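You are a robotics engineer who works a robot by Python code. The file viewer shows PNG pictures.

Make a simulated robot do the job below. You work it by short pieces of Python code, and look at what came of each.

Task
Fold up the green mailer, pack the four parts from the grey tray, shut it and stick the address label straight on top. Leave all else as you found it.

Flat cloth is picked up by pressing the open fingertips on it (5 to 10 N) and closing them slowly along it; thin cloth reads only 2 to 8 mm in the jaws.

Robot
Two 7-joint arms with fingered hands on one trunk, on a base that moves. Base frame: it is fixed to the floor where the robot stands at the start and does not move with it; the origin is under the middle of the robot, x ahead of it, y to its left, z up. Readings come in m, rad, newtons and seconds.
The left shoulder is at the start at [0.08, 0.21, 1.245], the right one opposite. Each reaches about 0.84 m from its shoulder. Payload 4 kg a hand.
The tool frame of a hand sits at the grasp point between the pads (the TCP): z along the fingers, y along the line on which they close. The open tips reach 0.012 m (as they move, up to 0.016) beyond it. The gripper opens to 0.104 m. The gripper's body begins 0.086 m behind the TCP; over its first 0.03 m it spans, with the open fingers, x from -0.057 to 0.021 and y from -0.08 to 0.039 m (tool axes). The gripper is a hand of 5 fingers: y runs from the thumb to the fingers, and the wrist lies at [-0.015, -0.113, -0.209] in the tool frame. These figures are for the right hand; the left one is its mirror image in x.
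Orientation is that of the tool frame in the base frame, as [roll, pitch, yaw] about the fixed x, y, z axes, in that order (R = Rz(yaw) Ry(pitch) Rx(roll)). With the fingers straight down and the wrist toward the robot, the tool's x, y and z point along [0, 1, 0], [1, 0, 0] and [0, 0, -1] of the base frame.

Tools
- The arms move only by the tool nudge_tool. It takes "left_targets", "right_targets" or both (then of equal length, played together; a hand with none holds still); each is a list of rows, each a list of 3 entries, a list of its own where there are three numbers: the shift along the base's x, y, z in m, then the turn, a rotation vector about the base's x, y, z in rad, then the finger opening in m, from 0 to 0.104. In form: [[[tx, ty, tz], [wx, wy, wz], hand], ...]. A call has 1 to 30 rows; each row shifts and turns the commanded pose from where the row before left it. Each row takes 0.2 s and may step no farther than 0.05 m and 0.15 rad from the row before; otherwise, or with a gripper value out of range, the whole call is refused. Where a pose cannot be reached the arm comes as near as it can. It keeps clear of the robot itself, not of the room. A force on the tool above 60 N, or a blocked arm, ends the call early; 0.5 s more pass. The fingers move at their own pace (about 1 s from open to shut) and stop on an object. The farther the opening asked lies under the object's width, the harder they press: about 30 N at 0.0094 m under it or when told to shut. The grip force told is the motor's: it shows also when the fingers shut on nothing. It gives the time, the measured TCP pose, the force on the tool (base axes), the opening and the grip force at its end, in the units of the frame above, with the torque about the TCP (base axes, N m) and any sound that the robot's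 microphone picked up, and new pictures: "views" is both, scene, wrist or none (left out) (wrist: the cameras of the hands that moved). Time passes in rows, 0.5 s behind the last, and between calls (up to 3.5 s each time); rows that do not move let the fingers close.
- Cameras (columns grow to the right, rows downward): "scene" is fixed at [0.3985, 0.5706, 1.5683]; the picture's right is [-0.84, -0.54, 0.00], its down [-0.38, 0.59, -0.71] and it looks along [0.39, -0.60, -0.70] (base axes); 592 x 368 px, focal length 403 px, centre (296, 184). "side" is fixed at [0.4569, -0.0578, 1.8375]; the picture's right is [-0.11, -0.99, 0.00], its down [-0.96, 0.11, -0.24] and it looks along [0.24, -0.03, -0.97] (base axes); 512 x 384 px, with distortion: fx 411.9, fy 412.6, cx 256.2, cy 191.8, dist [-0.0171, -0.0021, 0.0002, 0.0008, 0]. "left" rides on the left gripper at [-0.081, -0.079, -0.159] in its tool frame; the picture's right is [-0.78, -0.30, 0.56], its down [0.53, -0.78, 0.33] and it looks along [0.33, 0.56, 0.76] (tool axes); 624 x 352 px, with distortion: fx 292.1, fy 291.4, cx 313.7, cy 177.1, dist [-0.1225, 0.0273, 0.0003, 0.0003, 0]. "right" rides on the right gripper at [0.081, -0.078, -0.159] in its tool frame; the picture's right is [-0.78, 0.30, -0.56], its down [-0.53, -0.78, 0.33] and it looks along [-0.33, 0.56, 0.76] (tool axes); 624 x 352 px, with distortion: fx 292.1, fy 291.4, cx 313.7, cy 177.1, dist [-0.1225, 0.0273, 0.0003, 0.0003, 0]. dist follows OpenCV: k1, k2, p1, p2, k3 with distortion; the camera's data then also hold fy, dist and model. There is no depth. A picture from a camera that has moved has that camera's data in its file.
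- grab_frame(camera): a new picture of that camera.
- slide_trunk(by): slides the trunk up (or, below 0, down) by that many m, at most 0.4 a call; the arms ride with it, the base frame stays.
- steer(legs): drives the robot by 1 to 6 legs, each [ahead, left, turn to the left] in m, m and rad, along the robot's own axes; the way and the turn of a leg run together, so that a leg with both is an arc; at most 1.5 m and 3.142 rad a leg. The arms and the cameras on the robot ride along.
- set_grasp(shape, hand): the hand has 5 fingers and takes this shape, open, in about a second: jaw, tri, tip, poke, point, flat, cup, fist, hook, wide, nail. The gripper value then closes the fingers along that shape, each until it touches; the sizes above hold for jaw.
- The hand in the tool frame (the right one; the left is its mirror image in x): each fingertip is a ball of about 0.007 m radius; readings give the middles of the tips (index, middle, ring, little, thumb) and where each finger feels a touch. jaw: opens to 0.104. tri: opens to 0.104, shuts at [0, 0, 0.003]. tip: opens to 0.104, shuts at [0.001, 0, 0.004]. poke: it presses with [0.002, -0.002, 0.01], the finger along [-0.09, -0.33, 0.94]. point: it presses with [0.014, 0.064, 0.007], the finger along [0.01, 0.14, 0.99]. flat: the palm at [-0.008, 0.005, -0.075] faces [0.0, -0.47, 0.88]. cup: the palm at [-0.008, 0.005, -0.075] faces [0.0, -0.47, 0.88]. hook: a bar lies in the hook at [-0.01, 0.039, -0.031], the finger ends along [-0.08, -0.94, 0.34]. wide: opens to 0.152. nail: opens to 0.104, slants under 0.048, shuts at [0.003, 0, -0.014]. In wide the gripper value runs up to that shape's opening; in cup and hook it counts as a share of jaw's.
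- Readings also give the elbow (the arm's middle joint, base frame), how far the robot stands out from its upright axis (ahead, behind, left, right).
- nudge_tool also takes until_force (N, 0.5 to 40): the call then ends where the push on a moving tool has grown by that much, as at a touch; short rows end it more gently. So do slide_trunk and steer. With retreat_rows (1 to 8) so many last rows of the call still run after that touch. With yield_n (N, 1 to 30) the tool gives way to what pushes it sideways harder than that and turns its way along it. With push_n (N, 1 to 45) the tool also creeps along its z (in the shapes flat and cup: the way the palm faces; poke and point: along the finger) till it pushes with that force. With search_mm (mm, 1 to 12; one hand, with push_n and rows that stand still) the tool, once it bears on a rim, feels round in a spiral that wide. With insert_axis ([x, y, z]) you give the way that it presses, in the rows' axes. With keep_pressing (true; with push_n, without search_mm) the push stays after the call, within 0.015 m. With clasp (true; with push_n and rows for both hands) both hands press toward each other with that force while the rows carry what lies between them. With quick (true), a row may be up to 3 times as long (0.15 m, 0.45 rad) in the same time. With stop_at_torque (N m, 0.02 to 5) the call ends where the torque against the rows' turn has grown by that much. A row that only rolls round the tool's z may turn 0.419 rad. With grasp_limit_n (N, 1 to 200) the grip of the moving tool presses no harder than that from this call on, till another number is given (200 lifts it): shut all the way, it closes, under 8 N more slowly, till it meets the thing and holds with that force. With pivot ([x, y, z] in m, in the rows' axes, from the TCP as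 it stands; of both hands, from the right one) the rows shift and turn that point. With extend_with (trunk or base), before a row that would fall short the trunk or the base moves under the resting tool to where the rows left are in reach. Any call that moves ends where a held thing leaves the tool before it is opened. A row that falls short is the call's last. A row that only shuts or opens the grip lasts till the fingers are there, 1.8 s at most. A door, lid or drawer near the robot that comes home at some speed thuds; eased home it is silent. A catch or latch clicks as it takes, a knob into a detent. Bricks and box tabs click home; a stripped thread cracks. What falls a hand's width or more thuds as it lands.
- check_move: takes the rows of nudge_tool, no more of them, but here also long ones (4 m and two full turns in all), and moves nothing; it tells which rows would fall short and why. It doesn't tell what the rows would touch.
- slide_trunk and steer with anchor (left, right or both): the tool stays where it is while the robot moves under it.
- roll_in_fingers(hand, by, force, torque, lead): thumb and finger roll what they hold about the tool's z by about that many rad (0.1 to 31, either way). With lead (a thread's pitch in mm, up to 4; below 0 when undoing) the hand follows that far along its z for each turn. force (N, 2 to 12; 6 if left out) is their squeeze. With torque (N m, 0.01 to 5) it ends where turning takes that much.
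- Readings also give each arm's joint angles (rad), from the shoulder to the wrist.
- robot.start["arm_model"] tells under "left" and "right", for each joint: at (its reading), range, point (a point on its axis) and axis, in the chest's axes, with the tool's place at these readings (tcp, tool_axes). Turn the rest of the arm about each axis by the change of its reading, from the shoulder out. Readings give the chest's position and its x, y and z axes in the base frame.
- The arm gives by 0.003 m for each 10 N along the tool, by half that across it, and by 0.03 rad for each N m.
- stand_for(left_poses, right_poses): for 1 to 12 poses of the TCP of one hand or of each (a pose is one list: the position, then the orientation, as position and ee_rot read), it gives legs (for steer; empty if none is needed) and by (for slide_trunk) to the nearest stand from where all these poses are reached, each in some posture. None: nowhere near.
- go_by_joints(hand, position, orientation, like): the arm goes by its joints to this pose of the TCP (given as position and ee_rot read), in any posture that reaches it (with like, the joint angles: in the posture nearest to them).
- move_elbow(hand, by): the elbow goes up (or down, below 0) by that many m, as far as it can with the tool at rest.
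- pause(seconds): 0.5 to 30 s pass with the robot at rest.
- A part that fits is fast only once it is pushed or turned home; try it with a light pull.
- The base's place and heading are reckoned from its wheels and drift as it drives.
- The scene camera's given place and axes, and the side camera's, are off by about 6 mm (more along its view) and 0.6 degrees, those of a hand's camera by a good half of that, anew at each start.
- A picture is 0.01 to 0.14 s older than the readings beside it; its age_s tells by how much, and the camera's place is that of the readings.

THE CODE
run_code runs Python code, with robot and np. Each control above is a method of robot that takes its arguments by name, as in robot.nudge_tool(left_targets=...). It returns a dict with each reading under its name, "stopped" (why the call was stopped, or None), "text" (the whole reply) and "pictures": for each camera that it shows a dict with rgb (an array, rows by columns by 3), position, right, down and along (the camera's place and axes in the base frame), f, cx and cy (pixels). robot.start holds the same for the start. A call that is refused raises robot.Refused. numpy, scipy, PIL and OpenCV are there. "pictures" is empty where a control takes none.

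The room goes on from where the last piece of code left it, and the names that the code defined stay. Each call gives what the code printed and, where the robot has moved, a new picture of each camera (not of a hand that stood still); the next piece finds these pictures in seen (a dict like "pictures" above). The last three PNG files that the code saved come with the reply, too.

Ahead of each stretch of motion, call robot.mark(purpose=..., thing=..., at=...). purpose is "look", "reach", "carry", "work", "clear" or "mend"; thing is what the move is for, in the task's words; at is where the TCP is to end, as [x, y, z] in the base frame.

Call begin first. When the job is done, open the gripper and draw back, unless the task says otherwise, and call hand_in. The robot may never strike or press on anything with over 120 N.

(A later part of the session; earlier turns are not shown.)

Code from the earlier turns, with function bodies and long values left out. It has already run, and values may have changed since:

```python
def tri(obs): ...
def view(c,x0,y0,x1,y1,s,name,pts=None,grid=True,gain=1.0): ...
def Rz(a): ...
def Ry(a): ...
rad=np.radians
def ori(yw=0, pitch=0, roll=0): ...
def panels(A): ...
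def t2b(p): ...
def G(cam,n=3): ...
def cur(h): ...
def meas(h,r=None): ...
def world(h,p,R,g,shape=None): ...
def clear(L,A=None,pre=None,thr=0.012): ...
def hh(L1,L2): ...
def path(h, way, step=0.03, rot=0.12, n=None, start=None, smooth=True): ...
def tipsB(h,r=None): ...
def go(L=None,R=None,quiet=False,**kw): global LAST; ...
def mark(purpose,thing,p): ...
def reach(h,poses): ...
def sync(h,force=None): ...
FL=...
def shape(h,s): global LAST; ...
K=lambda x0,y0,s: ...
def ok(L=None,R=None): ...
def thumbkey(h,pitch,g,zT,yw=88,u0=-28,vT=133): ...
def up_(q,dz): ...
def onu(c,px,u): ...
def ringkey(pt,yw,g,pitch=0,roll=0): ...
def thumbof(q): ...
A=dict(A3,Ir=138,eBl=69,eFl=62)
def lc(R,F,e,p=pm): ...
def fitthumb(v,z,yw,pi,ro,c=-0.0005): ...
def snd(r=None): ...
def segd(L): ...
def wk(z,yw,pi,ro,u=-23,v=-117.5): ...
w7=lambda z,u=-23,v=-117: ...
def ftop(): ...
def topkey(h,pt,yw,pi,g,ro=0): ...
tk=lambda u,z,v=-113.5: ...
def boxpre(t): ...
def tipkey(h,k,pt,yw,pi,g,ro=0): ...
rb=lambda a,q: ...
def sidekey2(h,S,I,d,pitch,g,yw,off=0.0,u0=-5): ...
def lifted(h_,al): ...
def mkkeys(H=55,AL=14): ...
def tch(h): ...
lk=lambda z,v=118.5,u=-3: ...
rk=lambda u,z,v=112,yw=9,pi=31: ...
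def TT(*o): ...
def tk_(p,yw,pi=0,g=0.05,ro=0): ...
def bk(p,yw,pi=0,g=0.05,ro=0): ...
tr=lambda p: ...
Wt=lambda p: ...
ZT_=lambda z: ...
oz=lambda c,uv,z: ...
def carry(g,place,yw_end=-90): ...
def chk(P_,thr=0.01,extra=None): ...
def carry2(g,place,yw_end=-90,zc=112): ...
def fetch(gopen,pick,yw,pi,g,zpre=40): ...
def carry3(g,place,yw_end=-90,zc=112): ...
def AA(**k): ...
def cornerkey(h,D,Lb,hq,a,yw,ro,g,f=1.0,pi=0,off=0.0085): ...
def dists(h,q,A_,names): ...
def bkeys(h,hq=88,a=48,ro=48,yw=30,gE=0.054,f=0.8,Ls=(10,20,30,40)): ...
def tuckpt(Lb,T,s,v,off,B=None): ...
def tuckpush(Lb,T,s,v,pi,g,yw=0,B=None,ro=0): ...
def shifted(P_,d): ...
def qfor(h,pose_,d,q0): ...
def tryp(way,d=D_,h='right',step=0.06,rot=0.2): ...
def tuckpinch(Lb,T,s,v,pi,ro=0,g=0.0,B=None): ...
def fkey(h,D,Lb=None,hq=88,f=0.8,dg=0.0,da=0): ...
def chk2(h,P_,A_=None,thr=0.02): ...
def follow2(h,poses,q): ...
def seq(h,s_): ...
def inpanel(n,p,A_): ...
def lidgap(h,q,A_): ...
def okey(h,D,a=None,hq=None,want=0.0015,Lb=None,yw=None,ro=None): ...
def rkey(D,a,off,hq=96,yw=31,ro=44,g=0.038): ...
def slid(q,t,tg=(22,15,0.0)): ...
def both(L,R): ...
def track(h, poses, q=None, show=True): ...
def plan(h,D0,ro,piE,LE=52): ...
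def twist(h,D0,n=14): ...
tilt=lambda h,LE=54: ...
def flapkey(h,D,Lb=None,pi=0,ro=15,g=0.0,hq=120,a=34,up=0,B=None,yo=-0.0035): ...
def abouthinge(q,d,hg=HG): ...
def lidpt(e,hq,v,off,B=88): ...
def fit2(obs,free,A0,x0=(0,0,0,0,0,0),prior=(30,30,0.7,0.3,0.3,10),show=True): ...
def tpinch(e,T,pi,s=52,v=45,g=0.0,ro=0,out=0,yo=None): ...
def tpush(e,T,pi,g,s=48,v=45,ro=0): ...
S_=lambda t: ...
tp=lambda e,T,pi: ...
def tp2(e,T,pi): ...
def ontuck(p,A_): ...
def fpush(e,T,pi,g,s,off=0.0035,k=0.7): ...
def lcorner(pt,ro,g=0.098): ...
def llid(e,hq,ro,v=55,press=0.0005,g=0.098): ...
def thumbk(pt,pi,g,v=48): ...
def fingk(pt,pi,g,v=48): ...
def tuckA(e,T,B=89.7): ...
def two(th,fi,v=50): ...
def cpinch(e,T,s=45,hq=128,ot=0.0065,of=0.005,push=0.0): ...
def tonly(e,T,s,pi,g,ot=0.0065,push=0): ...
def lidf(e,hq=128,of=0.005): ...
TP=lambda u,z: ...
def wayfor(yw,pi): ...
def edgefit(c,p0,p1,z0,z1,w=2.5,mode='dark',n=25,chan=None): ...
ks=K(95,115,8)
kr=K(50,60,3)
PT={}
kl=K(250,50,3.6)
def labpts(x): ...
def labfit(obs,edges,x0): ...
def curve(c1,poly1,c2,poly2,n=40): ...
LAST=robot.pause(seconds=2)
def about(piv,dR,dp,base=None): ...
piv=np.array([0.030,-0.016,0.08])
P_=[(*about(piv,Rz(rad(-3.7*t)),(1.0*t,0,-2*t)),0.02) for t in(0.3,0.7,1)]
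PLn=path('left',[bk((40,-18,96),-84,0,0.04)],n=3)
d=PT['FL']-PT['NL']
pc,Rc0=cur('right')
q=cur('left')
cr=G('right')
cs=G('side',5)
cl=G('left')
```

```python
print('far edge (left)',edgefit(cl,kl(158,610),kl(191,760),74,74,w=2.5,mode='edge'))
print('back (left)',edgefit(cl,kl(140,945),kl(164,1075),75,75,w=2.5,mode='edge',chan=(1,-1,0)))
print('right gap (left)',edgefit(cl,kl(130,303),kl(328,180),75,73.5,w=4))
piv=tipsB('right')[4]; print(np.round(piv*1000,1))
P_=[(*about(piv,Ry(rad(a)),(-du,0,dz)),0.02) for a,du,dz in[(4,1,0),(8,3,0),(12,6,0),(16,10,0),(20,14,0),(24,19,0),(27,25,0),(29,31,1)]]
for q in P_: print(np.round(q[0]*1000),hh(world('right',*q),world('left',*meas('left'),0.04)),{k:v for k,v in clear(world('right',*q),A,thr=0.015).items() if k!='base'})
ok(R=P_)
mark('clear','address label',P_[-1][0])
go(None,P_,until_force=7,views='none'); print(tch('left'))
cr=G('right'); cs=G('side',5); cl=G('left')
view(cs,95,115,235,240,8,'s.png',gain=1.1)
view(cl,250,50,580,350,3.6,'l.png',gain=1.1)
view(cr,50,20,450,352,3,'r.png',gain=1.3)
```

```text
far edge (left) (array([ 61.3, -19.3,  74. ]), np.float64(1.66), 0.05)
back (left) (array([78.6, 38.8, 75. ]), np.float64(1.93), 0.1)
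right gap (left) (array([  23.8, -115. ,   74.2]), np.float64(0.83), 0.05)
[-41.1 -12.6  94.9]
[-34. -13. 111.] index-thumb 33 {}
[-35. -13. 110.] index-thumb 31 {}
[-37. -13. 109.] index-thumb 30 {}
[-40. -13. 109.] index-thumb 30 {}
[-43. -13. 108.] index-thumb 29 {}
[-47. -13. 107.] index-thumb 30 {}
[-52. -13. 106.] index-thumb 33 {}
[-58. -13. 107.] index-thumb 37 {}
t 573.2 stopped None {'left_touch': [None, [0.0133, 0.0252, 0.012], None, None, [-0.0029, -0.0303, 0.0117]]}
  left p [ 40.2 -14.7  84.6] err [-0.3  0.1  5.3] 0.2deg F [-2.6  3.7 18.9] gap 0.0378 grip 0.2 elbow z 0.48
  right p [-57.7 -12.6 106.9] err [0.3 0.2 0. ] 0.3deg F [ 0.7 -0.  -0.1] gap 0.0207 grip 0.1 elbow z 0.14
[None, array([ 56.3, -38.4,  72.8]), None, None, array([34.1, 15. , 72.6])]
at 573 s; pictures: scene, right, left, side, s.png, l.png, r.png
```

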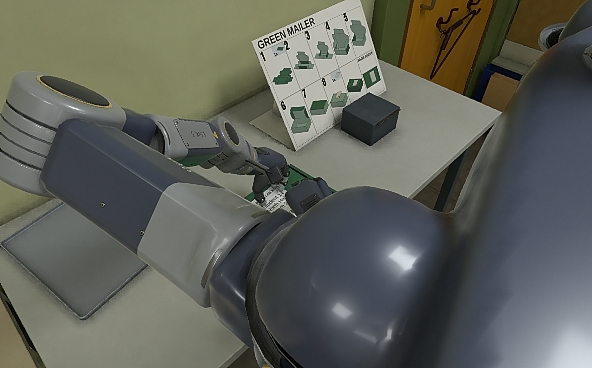

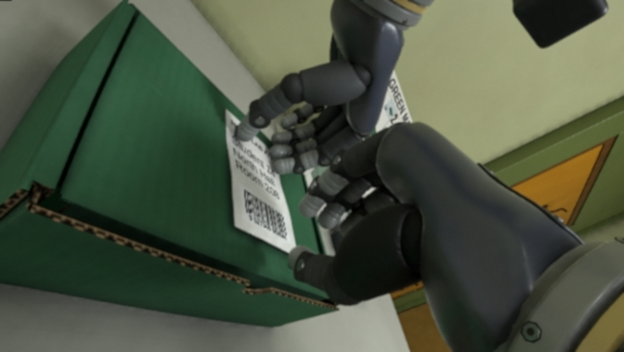

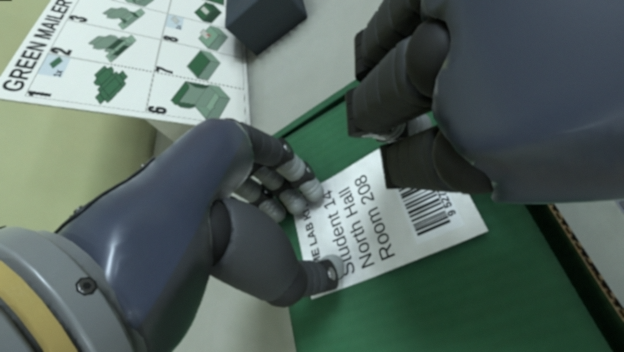

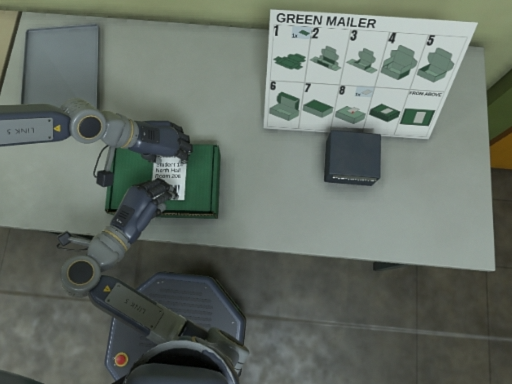

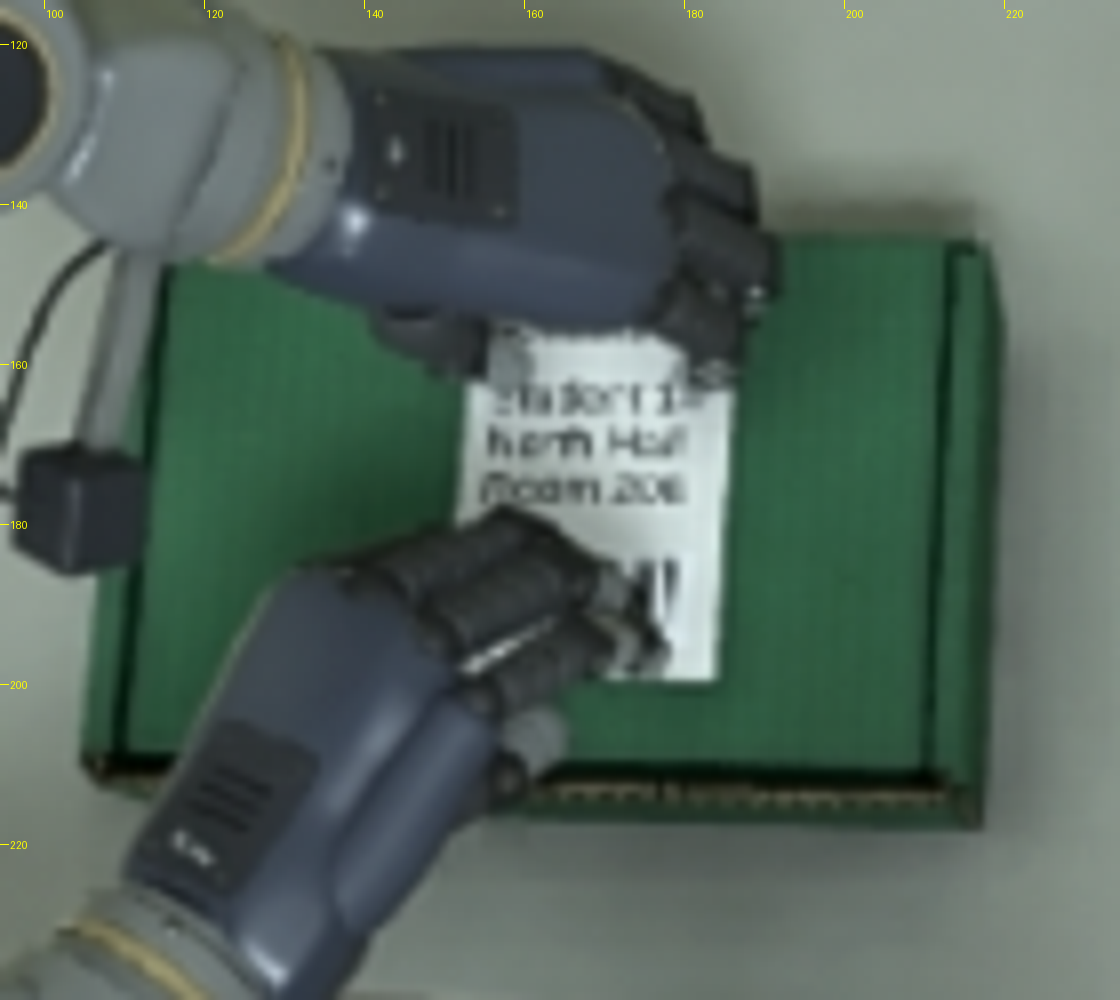

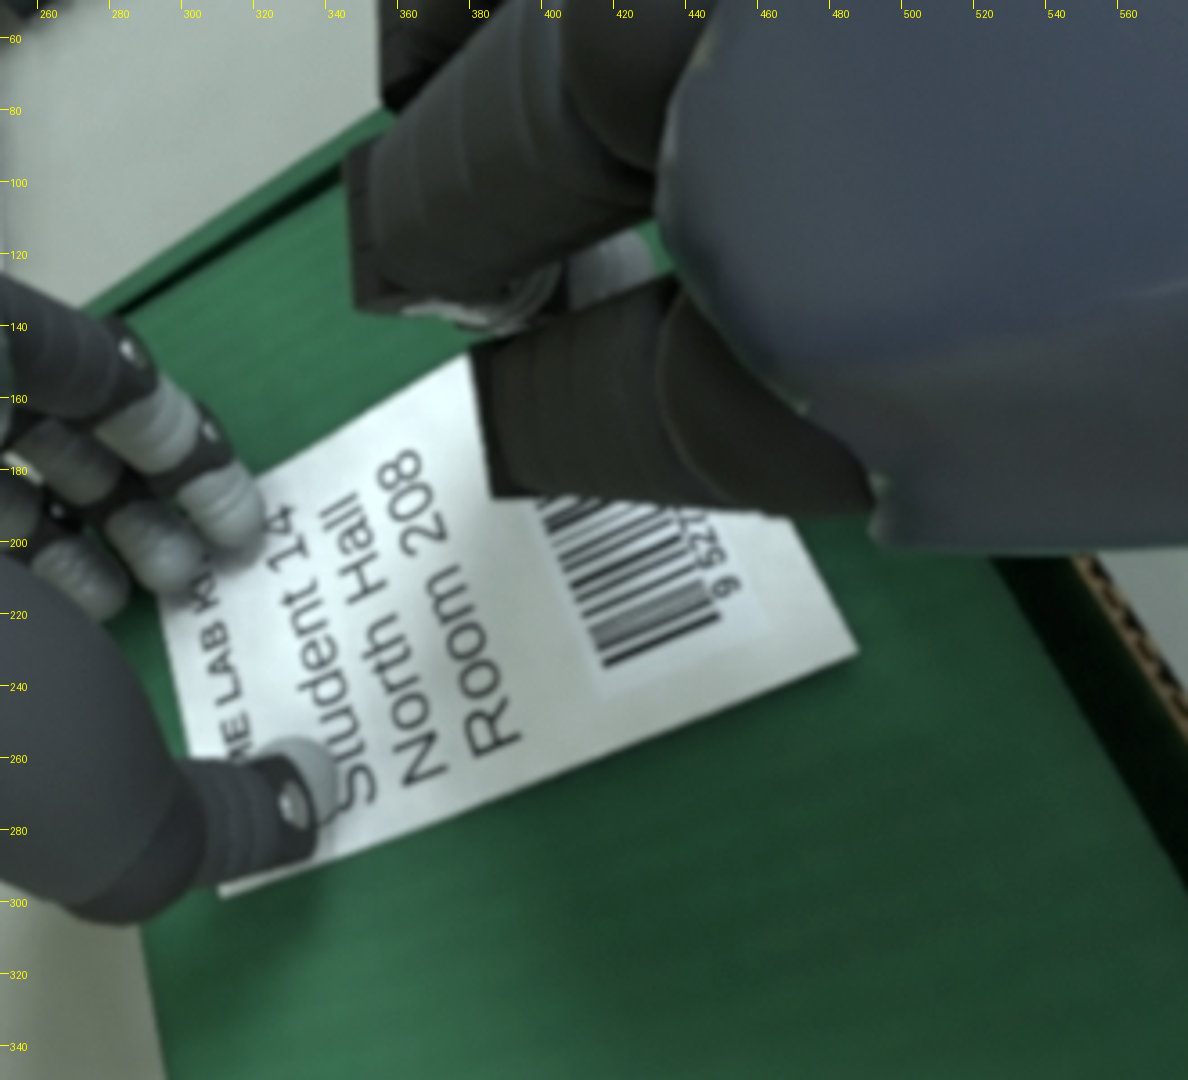

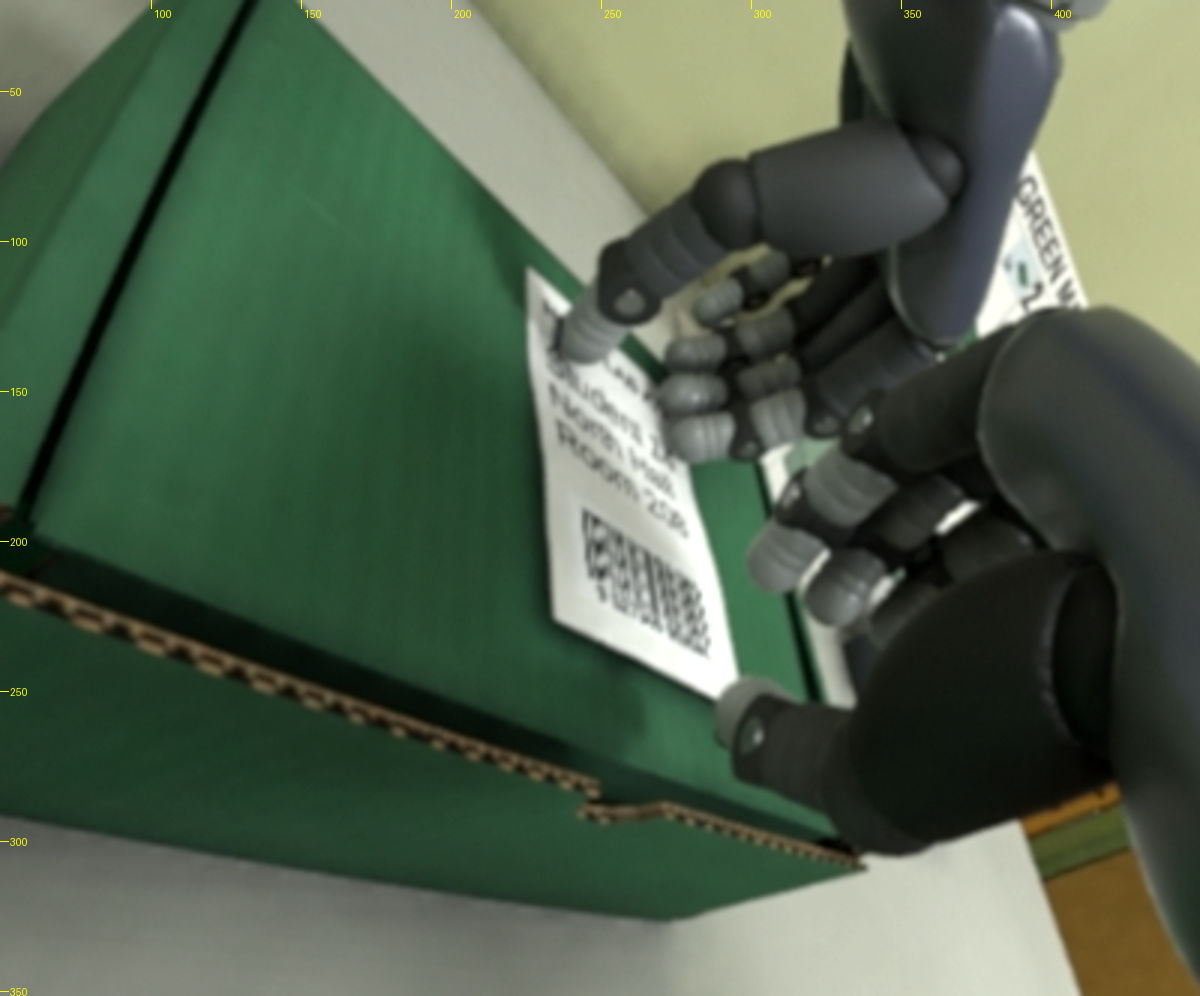

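```python
kr=K(50,20,3)
print('side: right edge',edgefit(cs,ks(733,395),ks(718,680),73.5,73.5,w=1.6,mode='edge'),'near edge',edgefit(cs,ks(612,679),ks(716,681),74,74,w=1.6,mode='edge'))
print('side: right gap',edgefit(cs,ks(951,245),ks(927,765),75,72),'left gap',edgefit(cs,ks(134,540),ks(117,750),73.5,72))
print('left cam: left edge',edgefit(cl,kl(222,899),kl(600,760),74,73.5,w=2.5,mode='edge'),'right edge',edgefit(cl,kl(258,476),kl(465,352),74,73.5,w=2.5,mode='edge'),'far',edgefit(cl,kl(158,610),kl(191,755),74,74,w=2.5,mode='edge'),'gap',edgefit(cl,kl(130,303),kl(328,180),75,73.5,w=4))
for k,o in {'FL':[(cl,kl(221,899)),(cr,kr(528,266))],'NL':[(cl,kl(859,652)),(cr,kr(553,620))]}.items():
    X,e=tri(o); PT[k]=t2b(X)*1000; print(k,np.round(PT[k],1),e)
def flatpose(tip,yw,pi,ro=0):
    R=ori(yw,pi,ro); return (np.array(tip)/1000-R@np.array(FL['middle']),R,0.104)
for yw,pi in[(0,18),(0,22),(-8,20)]:
    q=flatpose((8,-14,80.5),yw,pi); print(yw,pi,np.round(q[0]*1000),{k:np.round((q[0]+q[1]@np.array(v))*1000).tolist() for k,v in FL.items()})
    print('   ',{k:v for k,v in clear(world('right',*q,shape='flat'),A,thr=0.02).items() if k in('F','T','table')},hh(world('right',*q,shape='flat'),world('left',*meas('left'),0.04)))
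    q2=flatpose((-45,-14,80),yw,pi); q0=flatpose((-8,-14,160),yw,pi)
    print('   ',reach('right',path('right',[q0,q,q2],step=0.04))[0][:200])
```

```text
side: right edge (array([ -9.9, -52.7,  73.5]), np.float64(0.32), 0.26) near edge (array([-52.2, -38.8,  74. ]), np.float64(-0.54), 0.35)
side: right gap (array([   1.4, -114. ,   73.5]), np.float64(-0.12), 0.16) left gap (array([-45.4, 115.5,  72.7]), np.float64(0.2), 0.23)
left cam: left edge (array([22.6, 22.9, 73.7]), np.float64(1.03), 0.19) right edge (array([  7.8, -54.5,  73.7]), np.float64(3.93), 0.08) far (array([ 62.8, -19.5,  74. ]), np.float64(1.5), 0.04) gap (array([  25.2, -114.1,   74.2]), np.float64(0.88), 0.05)
FL [61.1 24.8 76. ] [1.5, 1.1]
NL [-52.5  22.1  75.3] [1.0, 0.9]
0 18 [-86.  -3.  30.] {'index': [-3.0, 9.0, 81.0], 'middle': [8.0, -14.0, 80.0], 'ring': [-1.0, -36.0, 82.0], 'little': [-26.0, -58.0, 88.0], 'thumb': [-49.0, 44.0, 90.0]}
    {'F': 'thumb 13', 'T': 'thumb 13'} index-thumb 22
    every row is in reach
0 22 [-83.  -3.  23.] {'index': [-3.0, 9.0, 80.0], 'middle': [8.0, -14.0, 80.0], 'ring': [-1.0, -36.0, 82.0], 'little': [-26.0, -58.0, 86.0], 'thumb': [-50.0, 44.0, 86.0]}
    {'F': 'thumb 6', 'T': 'thumb 8'} index-thumb 22
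    every row is in reach
-8 20 [-82.   9.  27.] {'index': [0.0, 10.0, 81.0], 'middle': [8.0, -14.0, 80.0], 'ring': [-4.0, -35.0, 82.0], 'little': [-32.0, -53.0, 87.0], 'thumb': [-41.0, 51.0, 88.0]}
    {'F': 'thumb 10', 'T': 'thumb 11'} index-thumb 19
    every row is in reach
at 573 s; pictures: scene, side
```

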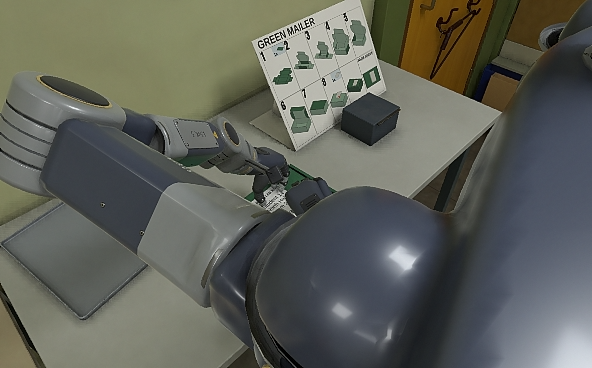

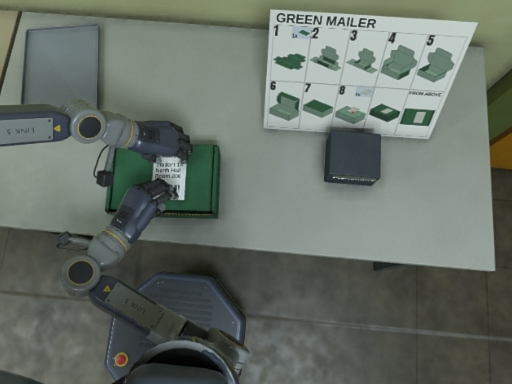

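```python
q0=flatpose((-14,-14,160),0,20); q0=(q0[0],q0[1],0.04)
P_=path('right',[q0],n=5); chk2('right',P_,thr=0.012)
print(hh(world('right',*q0,shape='flat'),world('left',*meas('left'),0.04)))
ok(R=P_)
mark('reach','address label',flatpose((8,-14,80),0,20)[0])
go(None,P_,views='none',quiet=True)
shape('right','flat')
P_=path('right',[flatpose((0,-14,110),0,20),flatpose((7,-14,88),0,20)],n=4); ok(R=P_)
go(None,P_,views='none'); print(np.round(tipsB('right')*1000,1))
mark('work','address label',flatpose((7,-14,78),0,20)[0])
go(None,path('right',[flatpose((7,-14,72),0,20)],n=4),until_force=12,views='none'); print(tch('right'),np.round(tipsB('right')*1000,1))
cr=G('right'); cs=G('side',5); cl=G('left')
view(cs,95,115,235,240,8,'s.png',gain=1.1)
view(cl,250,50,580,350,3.6,'l.png',gain=1.1)
view(cr,0,0,624,352,2,'r.png',gain=1.3)
```

```text
[-68. -11. 107.] 0.024 {}
   [-77.  -9. 107.] 0.028 {}
   [-87.  -7. 106.] 0.032 {}
   [-97.  -5. 106.] 0.036 {}
   [-107.   -3.  106.] 0.04 {}
right 5 ['every row is in reach']
middle-palm 26
t 577.6 stopped None {'left_touch': [None, [0.0138, 0.0274, 0.0124], None, None, [-0.0045, -0.0324, 0.0121]]}
  left p [ 40.7 -17.1  84.9] err [ 0.2 -2.2  5.6] 0.4deg F [-1.5 -0.5 17.8] gap 0.0422 grip 0.0 elbow z 0.49
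  right p [-84.4  -6.5  33.6] err [ 1.3 -3.2 -0.5] 0.5deg F [ 1.3 -1.   0.5] gap 0.0001 grip 0.0 elbow z 0.17
[[ -2.3   5.5  90.4]
 [  9.1 -17.5  88.1]
 [ -2.  -40.1  90. ]
 [-25.9 -61.6  94. ]
 [-47.7  37.   96.6]]
t 578.9 stopped None {'left_touch': [[-0.0102, 0.0243, 0.0124], [0.0131, 0.0256, 0.0112], None, None, [-0.0048, -0.027, 0.0107]], 'right_touch': [[0.0118, 0.0948, -0.0218], [-0.0118, 0.1056, -0.0162], [-0.0331, 0.0975, -0.0195], None, None]}
  left p [ 40.6 -16.6  84.4] err [ 0.1 -1.7  5.1] 0.3deg F [ 0.3 -0.1 16.6] gap 0.0384 grip 1.3 elbow z 0.49
  right p [-83.4  -5.4  20.9] err [ 2.2 -2.1  2.8] 0.6deg F [-0.6 -0.3  4.5] gap 0.0001 grip 0.1 elbow z 0.18
[array([-2.3,  6.6, 74.5]), array([  9.8, -17. ,  73.1]), array([  1.1, -38.3,  73.4]), None, None] [[ -2.1   6.2  78.8]
 [  9.3 -15.8  80. ]
 [  0.4 -38.3  79.1]
 [-25.  -60.3  81.5]
 [-47.   35.1  85.6]]
at 579 s; pictures: scene, right, side, s.png, l.png, r.png
```

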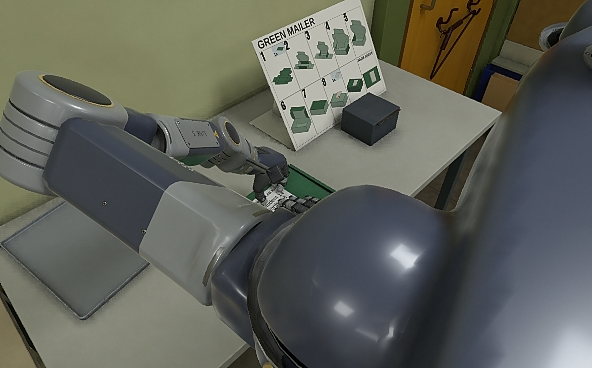

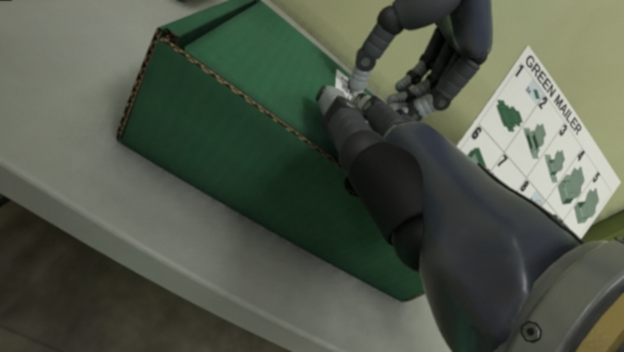

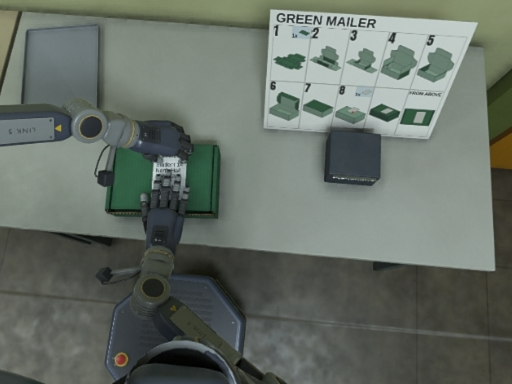

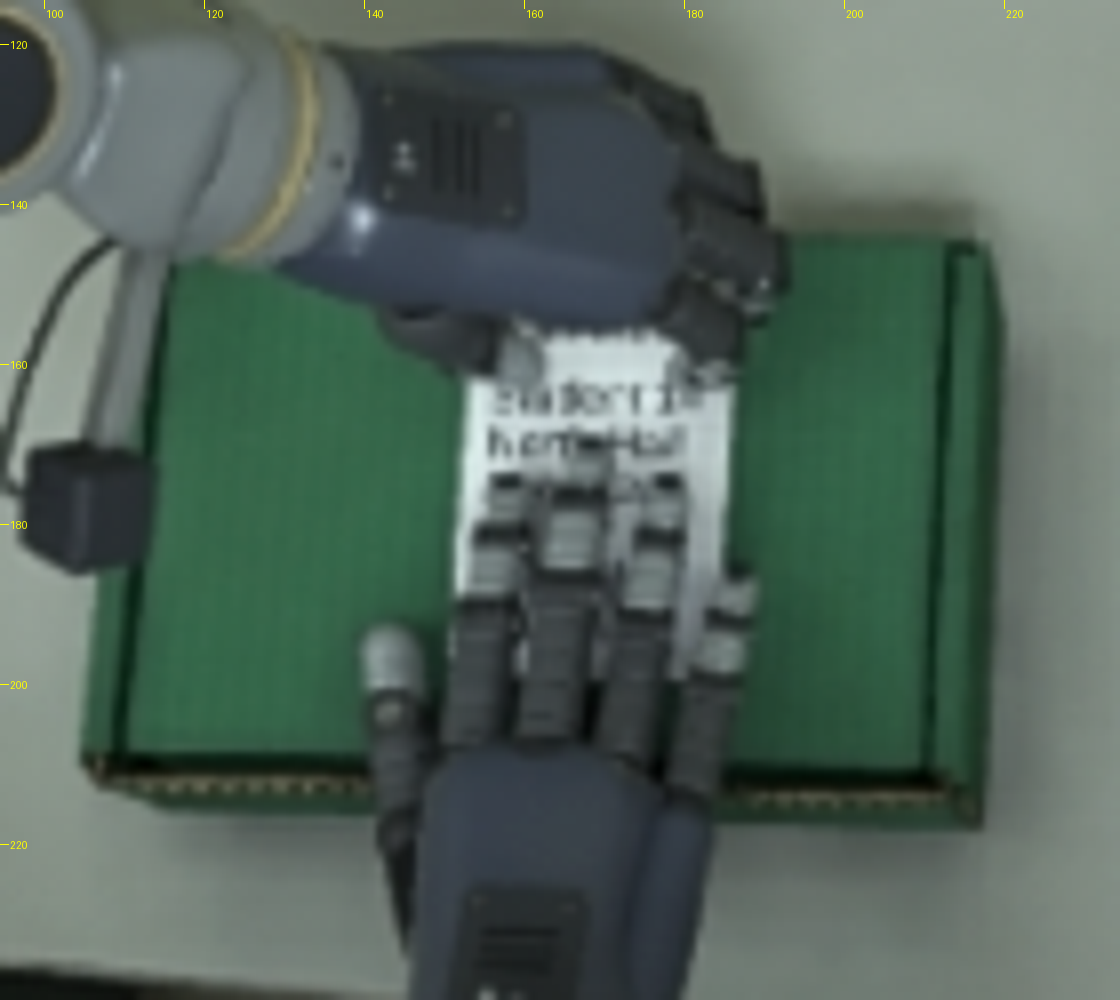

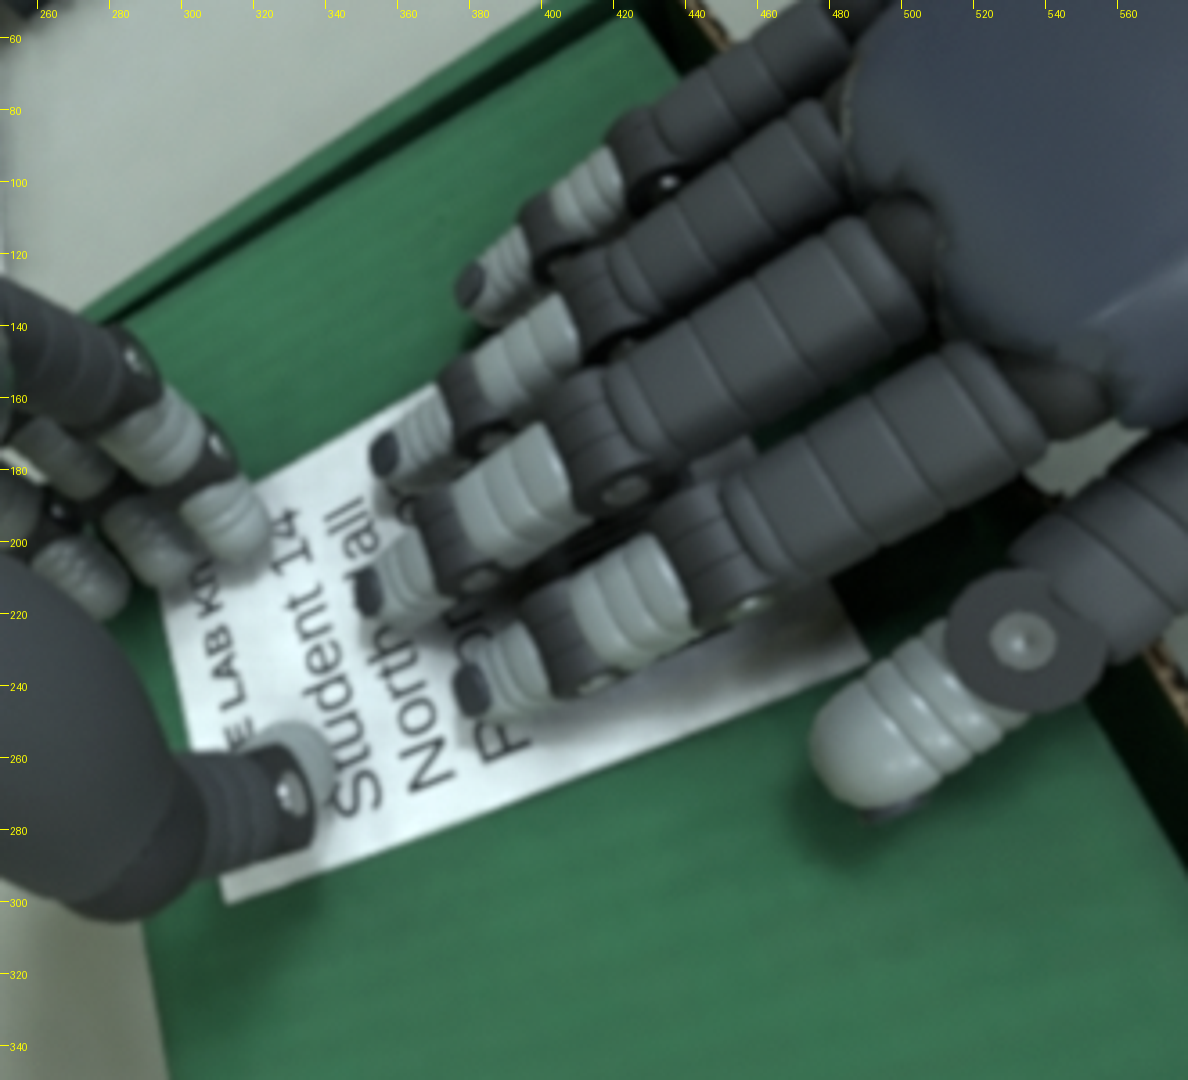

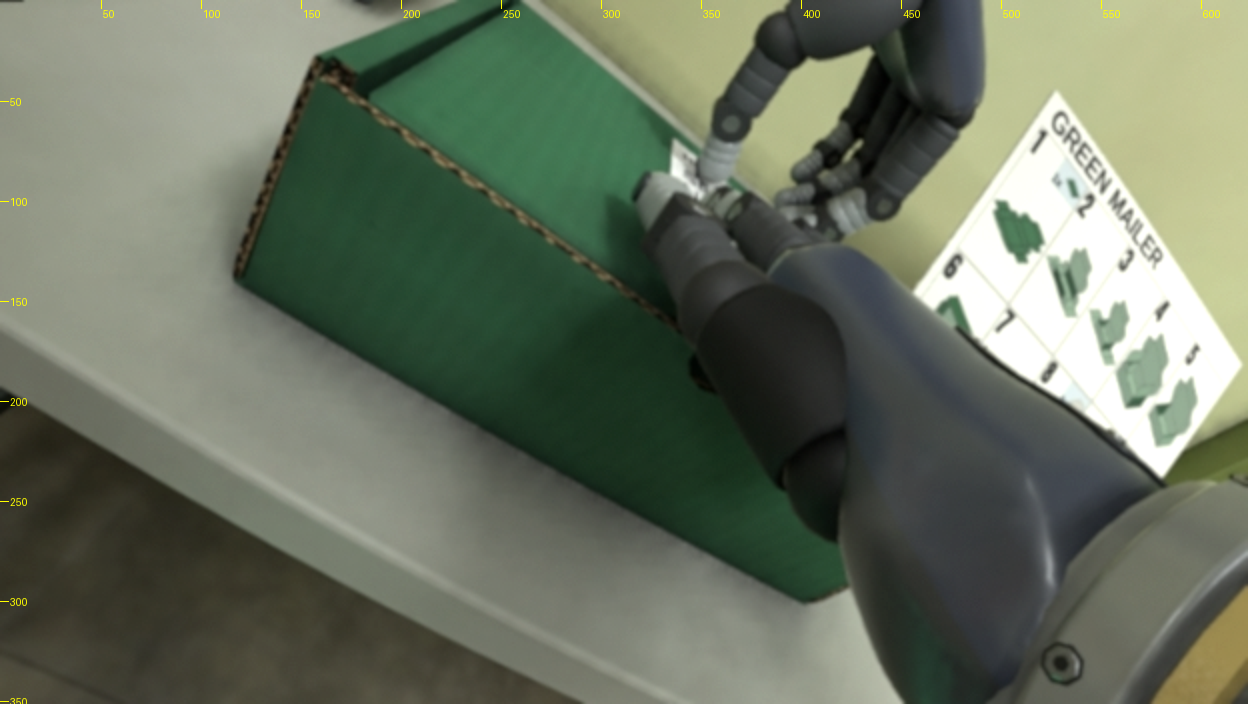

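```python
for k,o in {'lidFL':[(cs,ks(127,751)),(cr,np.array([372,97])/2-.5)],'lidFR':[(cs,ks(921,768)),(cl,kl(634,18))],'frontwallL':[(cs,ks(92,776)),(cr,np.array([326,78])/2-.5)],'sidewallL':[(cs,ks(82,757)),(cr,np.array([317,56])/2-.5)]}.items():
    X,e=tri(o); print(k,np.round(t2b(X)*1000,1),e)
print(np.round(panels(A)['T']*1000,1)); print(np.round(panels(A)['Dl']*1000,1))
print(LAST['right_fingertips'],LAST['right_torque'])
```

```text
lidFL [-76.2 112.   72.9] [0.2, 1.1]
lidFR [ -74.3 -112.5   67.9] [0.2, 0.8]
frontwallL [-83.8 120.7  74.1] [0.3, 1.4]
sidewallL [-78.6 125.1  74.3] [0.2, 1.2]
[[ -73.1 -107.    71.1]
 [ -74.1 -106.    19.1]
 [ -74.3 -101.     7.1]
 [ -74.4  -90.     2.1]
 [ -74.4   90.     2.1]
 [ -74.3  101.     7.1]
 [ -74.1  106.    19.1]
 [ -73.1  107.    71.1]]
[[ 76.4 109.5  73.4]
 [ 74.6 109.7  59.4]
 [ 65.8 110.   45.3]
 [ 44.2 110.3  24.9]
 [ 14.5 110.7   5.5]
 [-44.5 110.7   4.5]
 [-67.6 109.5  71.2]]
[[0.0114, 0.0965, -0.0257], [-0.0106, 0.1076, -0.0228], [-0.0331, 0.0989, -0.0251], [-0.0551, 0.0759, -0.0362], [0.0404, 0.0569, -0.0479]] [-0.06, -0.36, -0.05]
at 579 s; pictures: none, as the robot has not moved
```

```python
P_=path('right',[flatpose((7,-13,70),0,12)],n=3); ok(R=P_+[flatpose((-32,-13,62),0,12)])
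mark('work','address label',flatpose((7,-13,62),0,12)[0])
go(None,P_,views='none',quiet=True)
q=cur('right'); go(None,[(q[0],q[1],0.104)]*7,push_n=13,views='none'); print(tch('right'),np.round(tipsB('right')*1000,1))
pm,Rm=meas('right'); print('virtual middle tip',np.round((pm+Rm@np.array(FL['middle']))*1000,1))
cs=G('side',3); cl=G('left')
view(cl,250,50,580,350,3.6,'l.png',gain=1.1)
```

```text
t 581.9 stopped None {'left_mean force': [-0.15, -1.03, 18.53], 'left_touch': [[-0.0103, 0.0267, 0.0117], [0.0135, 0.0247, 0.0105], None, None, [-0.0044, -0.0286, 0.0105]], 'right_mean force': [0.98, -1.41, 9.92], 'right_touch': [[0.0114, 0.0947, -0.02], [-0.0109, 0.1071, -0.0166], [-0.0324, 0.0974, -0.0204], None, None]}
  left p [ 40.6 -17.1  84.4] err [ 0.1 -2.2  5.1] 0.2deg F [-1.2 -1.8 18.5] gap 0.0393 grip 0.3 elbow z 0.48
  right p [-90.4  -3.4  29. ] err [-0.2 -0.2  2.8] 0.0deg F [ 2.1 -0.8 11.9] gap 0.0 grip 0.1 elbow z 0.17
[array([-3.6,  7.5, 72. ]), array([  9.1, -14.9,  71.8]), array([ -1.4, -36.3,  73.1]), None, None] [[ -2.5   8.4  77.1]
 [  8.4 -14.9  78.2]
 [ -1.9 -35.   76.5]
 [-26.3 -58.9  83. ]
 [-47.   36.8  89.5]]
virtual middle tip [  7.  -14.7  73.7]
at 582 s; pictures: scene, right, side, l.png
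```

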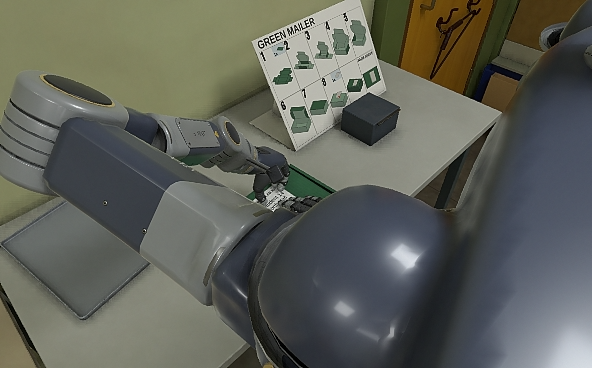

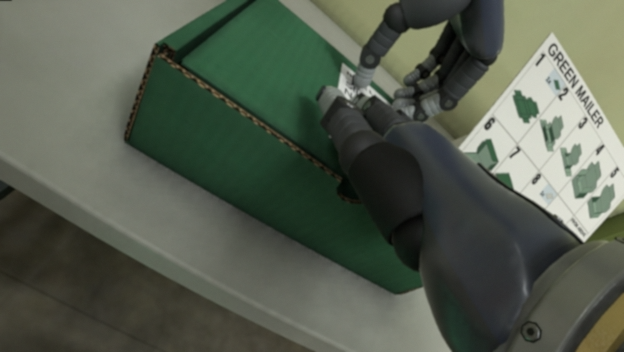

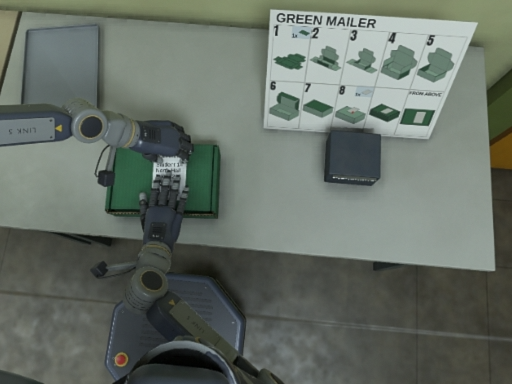

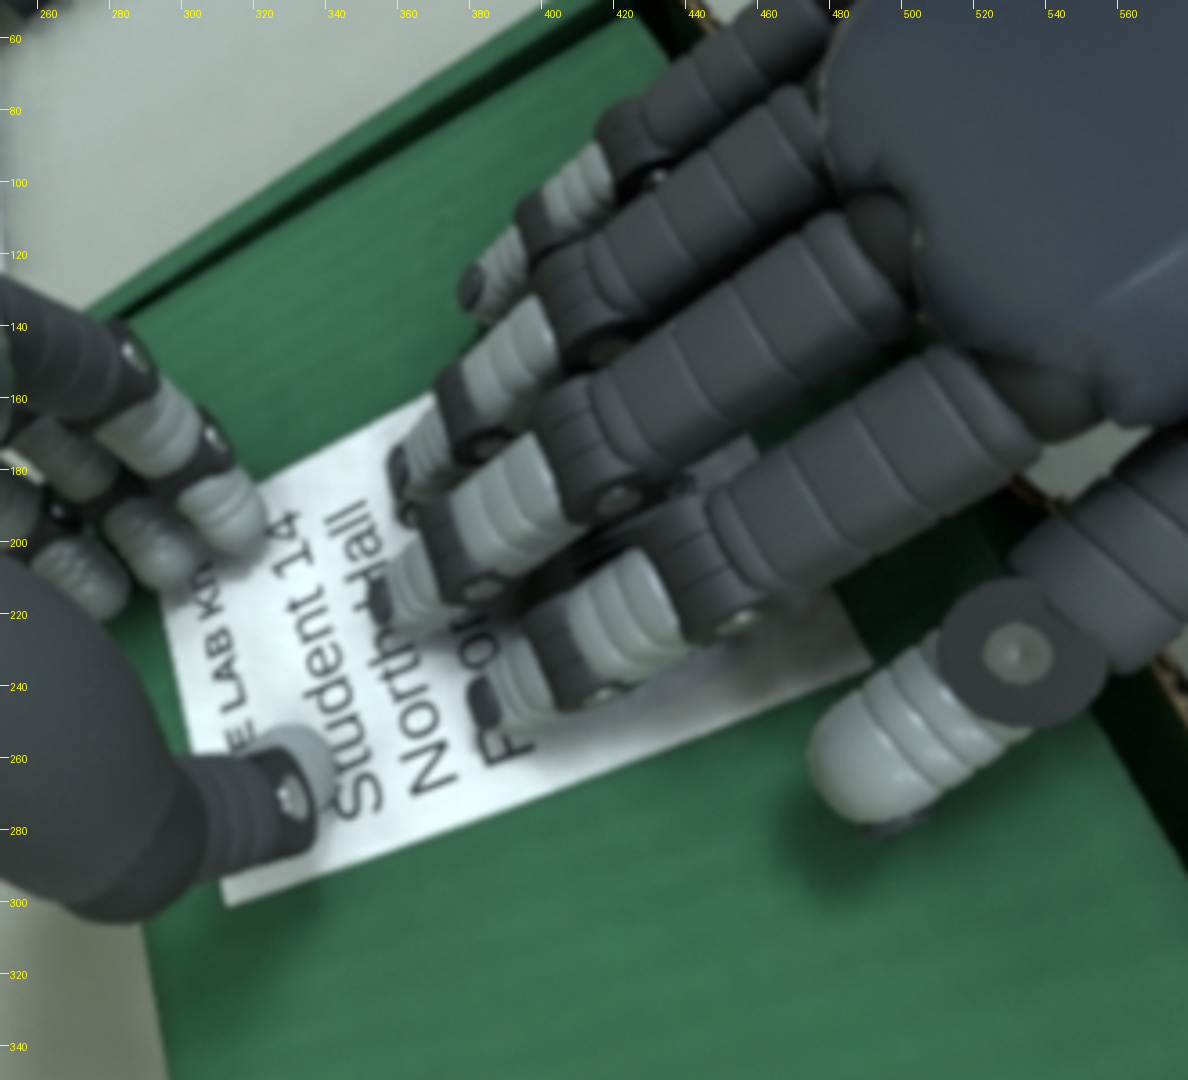

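```python
P_=[flatpose(p,0,12) for p in[(7,-14,80),(1,-14,87),(-12,-14,89),(-25,-14,86),(-30,-14,79),(-30,-14,71)]]; ok(R=P_)
mark('work','address label',P_[-1][0])
go(None,P_,views='none',quiet=True)
q=cur('right'); go(None,[(q[0],q[1],0.104)]*8,push_n=15,views='none'); print(tch('right'),np.round(tipsB('right')*1000,1))
pm,Rm=meas('right'); print('virtual middle tip',np.round((pm+Rm@np.array(FL['middle']))*1000,1))
cs=G('side',3); cl=G('left')
view(cl,250,50,580,350,3.6,'l.png',gain=1.1)
view(cs,95,115,235,240,8,'s.png',gain=1.1)
```

```text
t 585.7 stopped None {'left_mean force': [-0.11, -0.87, 18.11], 'left_touch': [[-0.0102, 0.0261, 0.0116], [0.0128, 0.0244, 0.0113], None, None, [-0.0039, -0.0284, 0.0106]], 'right_mean force': [1.84, -0.58, 13.95], 'right_touch': [[0.0108, 0.0954, -0.0187], [-0.0111, 0.1059, -0.016], [-0.0336, 0.0954, -0.0178], None, None]}
  left p [ 40.5 -16.9  84.4] err [ 0.  -2.   5.1] 0.2deg F [ 0.3 -0.5 17.7] gap 0.0393 grip 1.4 elbow z 0.48
  right p [-127.8   -1.9   30.9] err [-0.2 -0.1  4. ] 0.0deg F [ 3.8 -1.  16.4] gap 0.096 grip 0.1 elbow z 0.18
[array([-39.1,   9.7,  70.3]), array([-28.1, -12.1,  70. ]), array([-38.5, -34.7,  69.5]), None, None] [[-39.7   9.7  75.8]
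 [-28.1 -11.7  75.5]
 [-39.1 -34.1  74.3]
 [-61.4 -56.4  83.1]
 [-83.4  38.9  90.2]]
virtual middle tip [-29.1 -11.7  72.9]
at 586 s; pictures: scene, right, side, l.png, s.png
```

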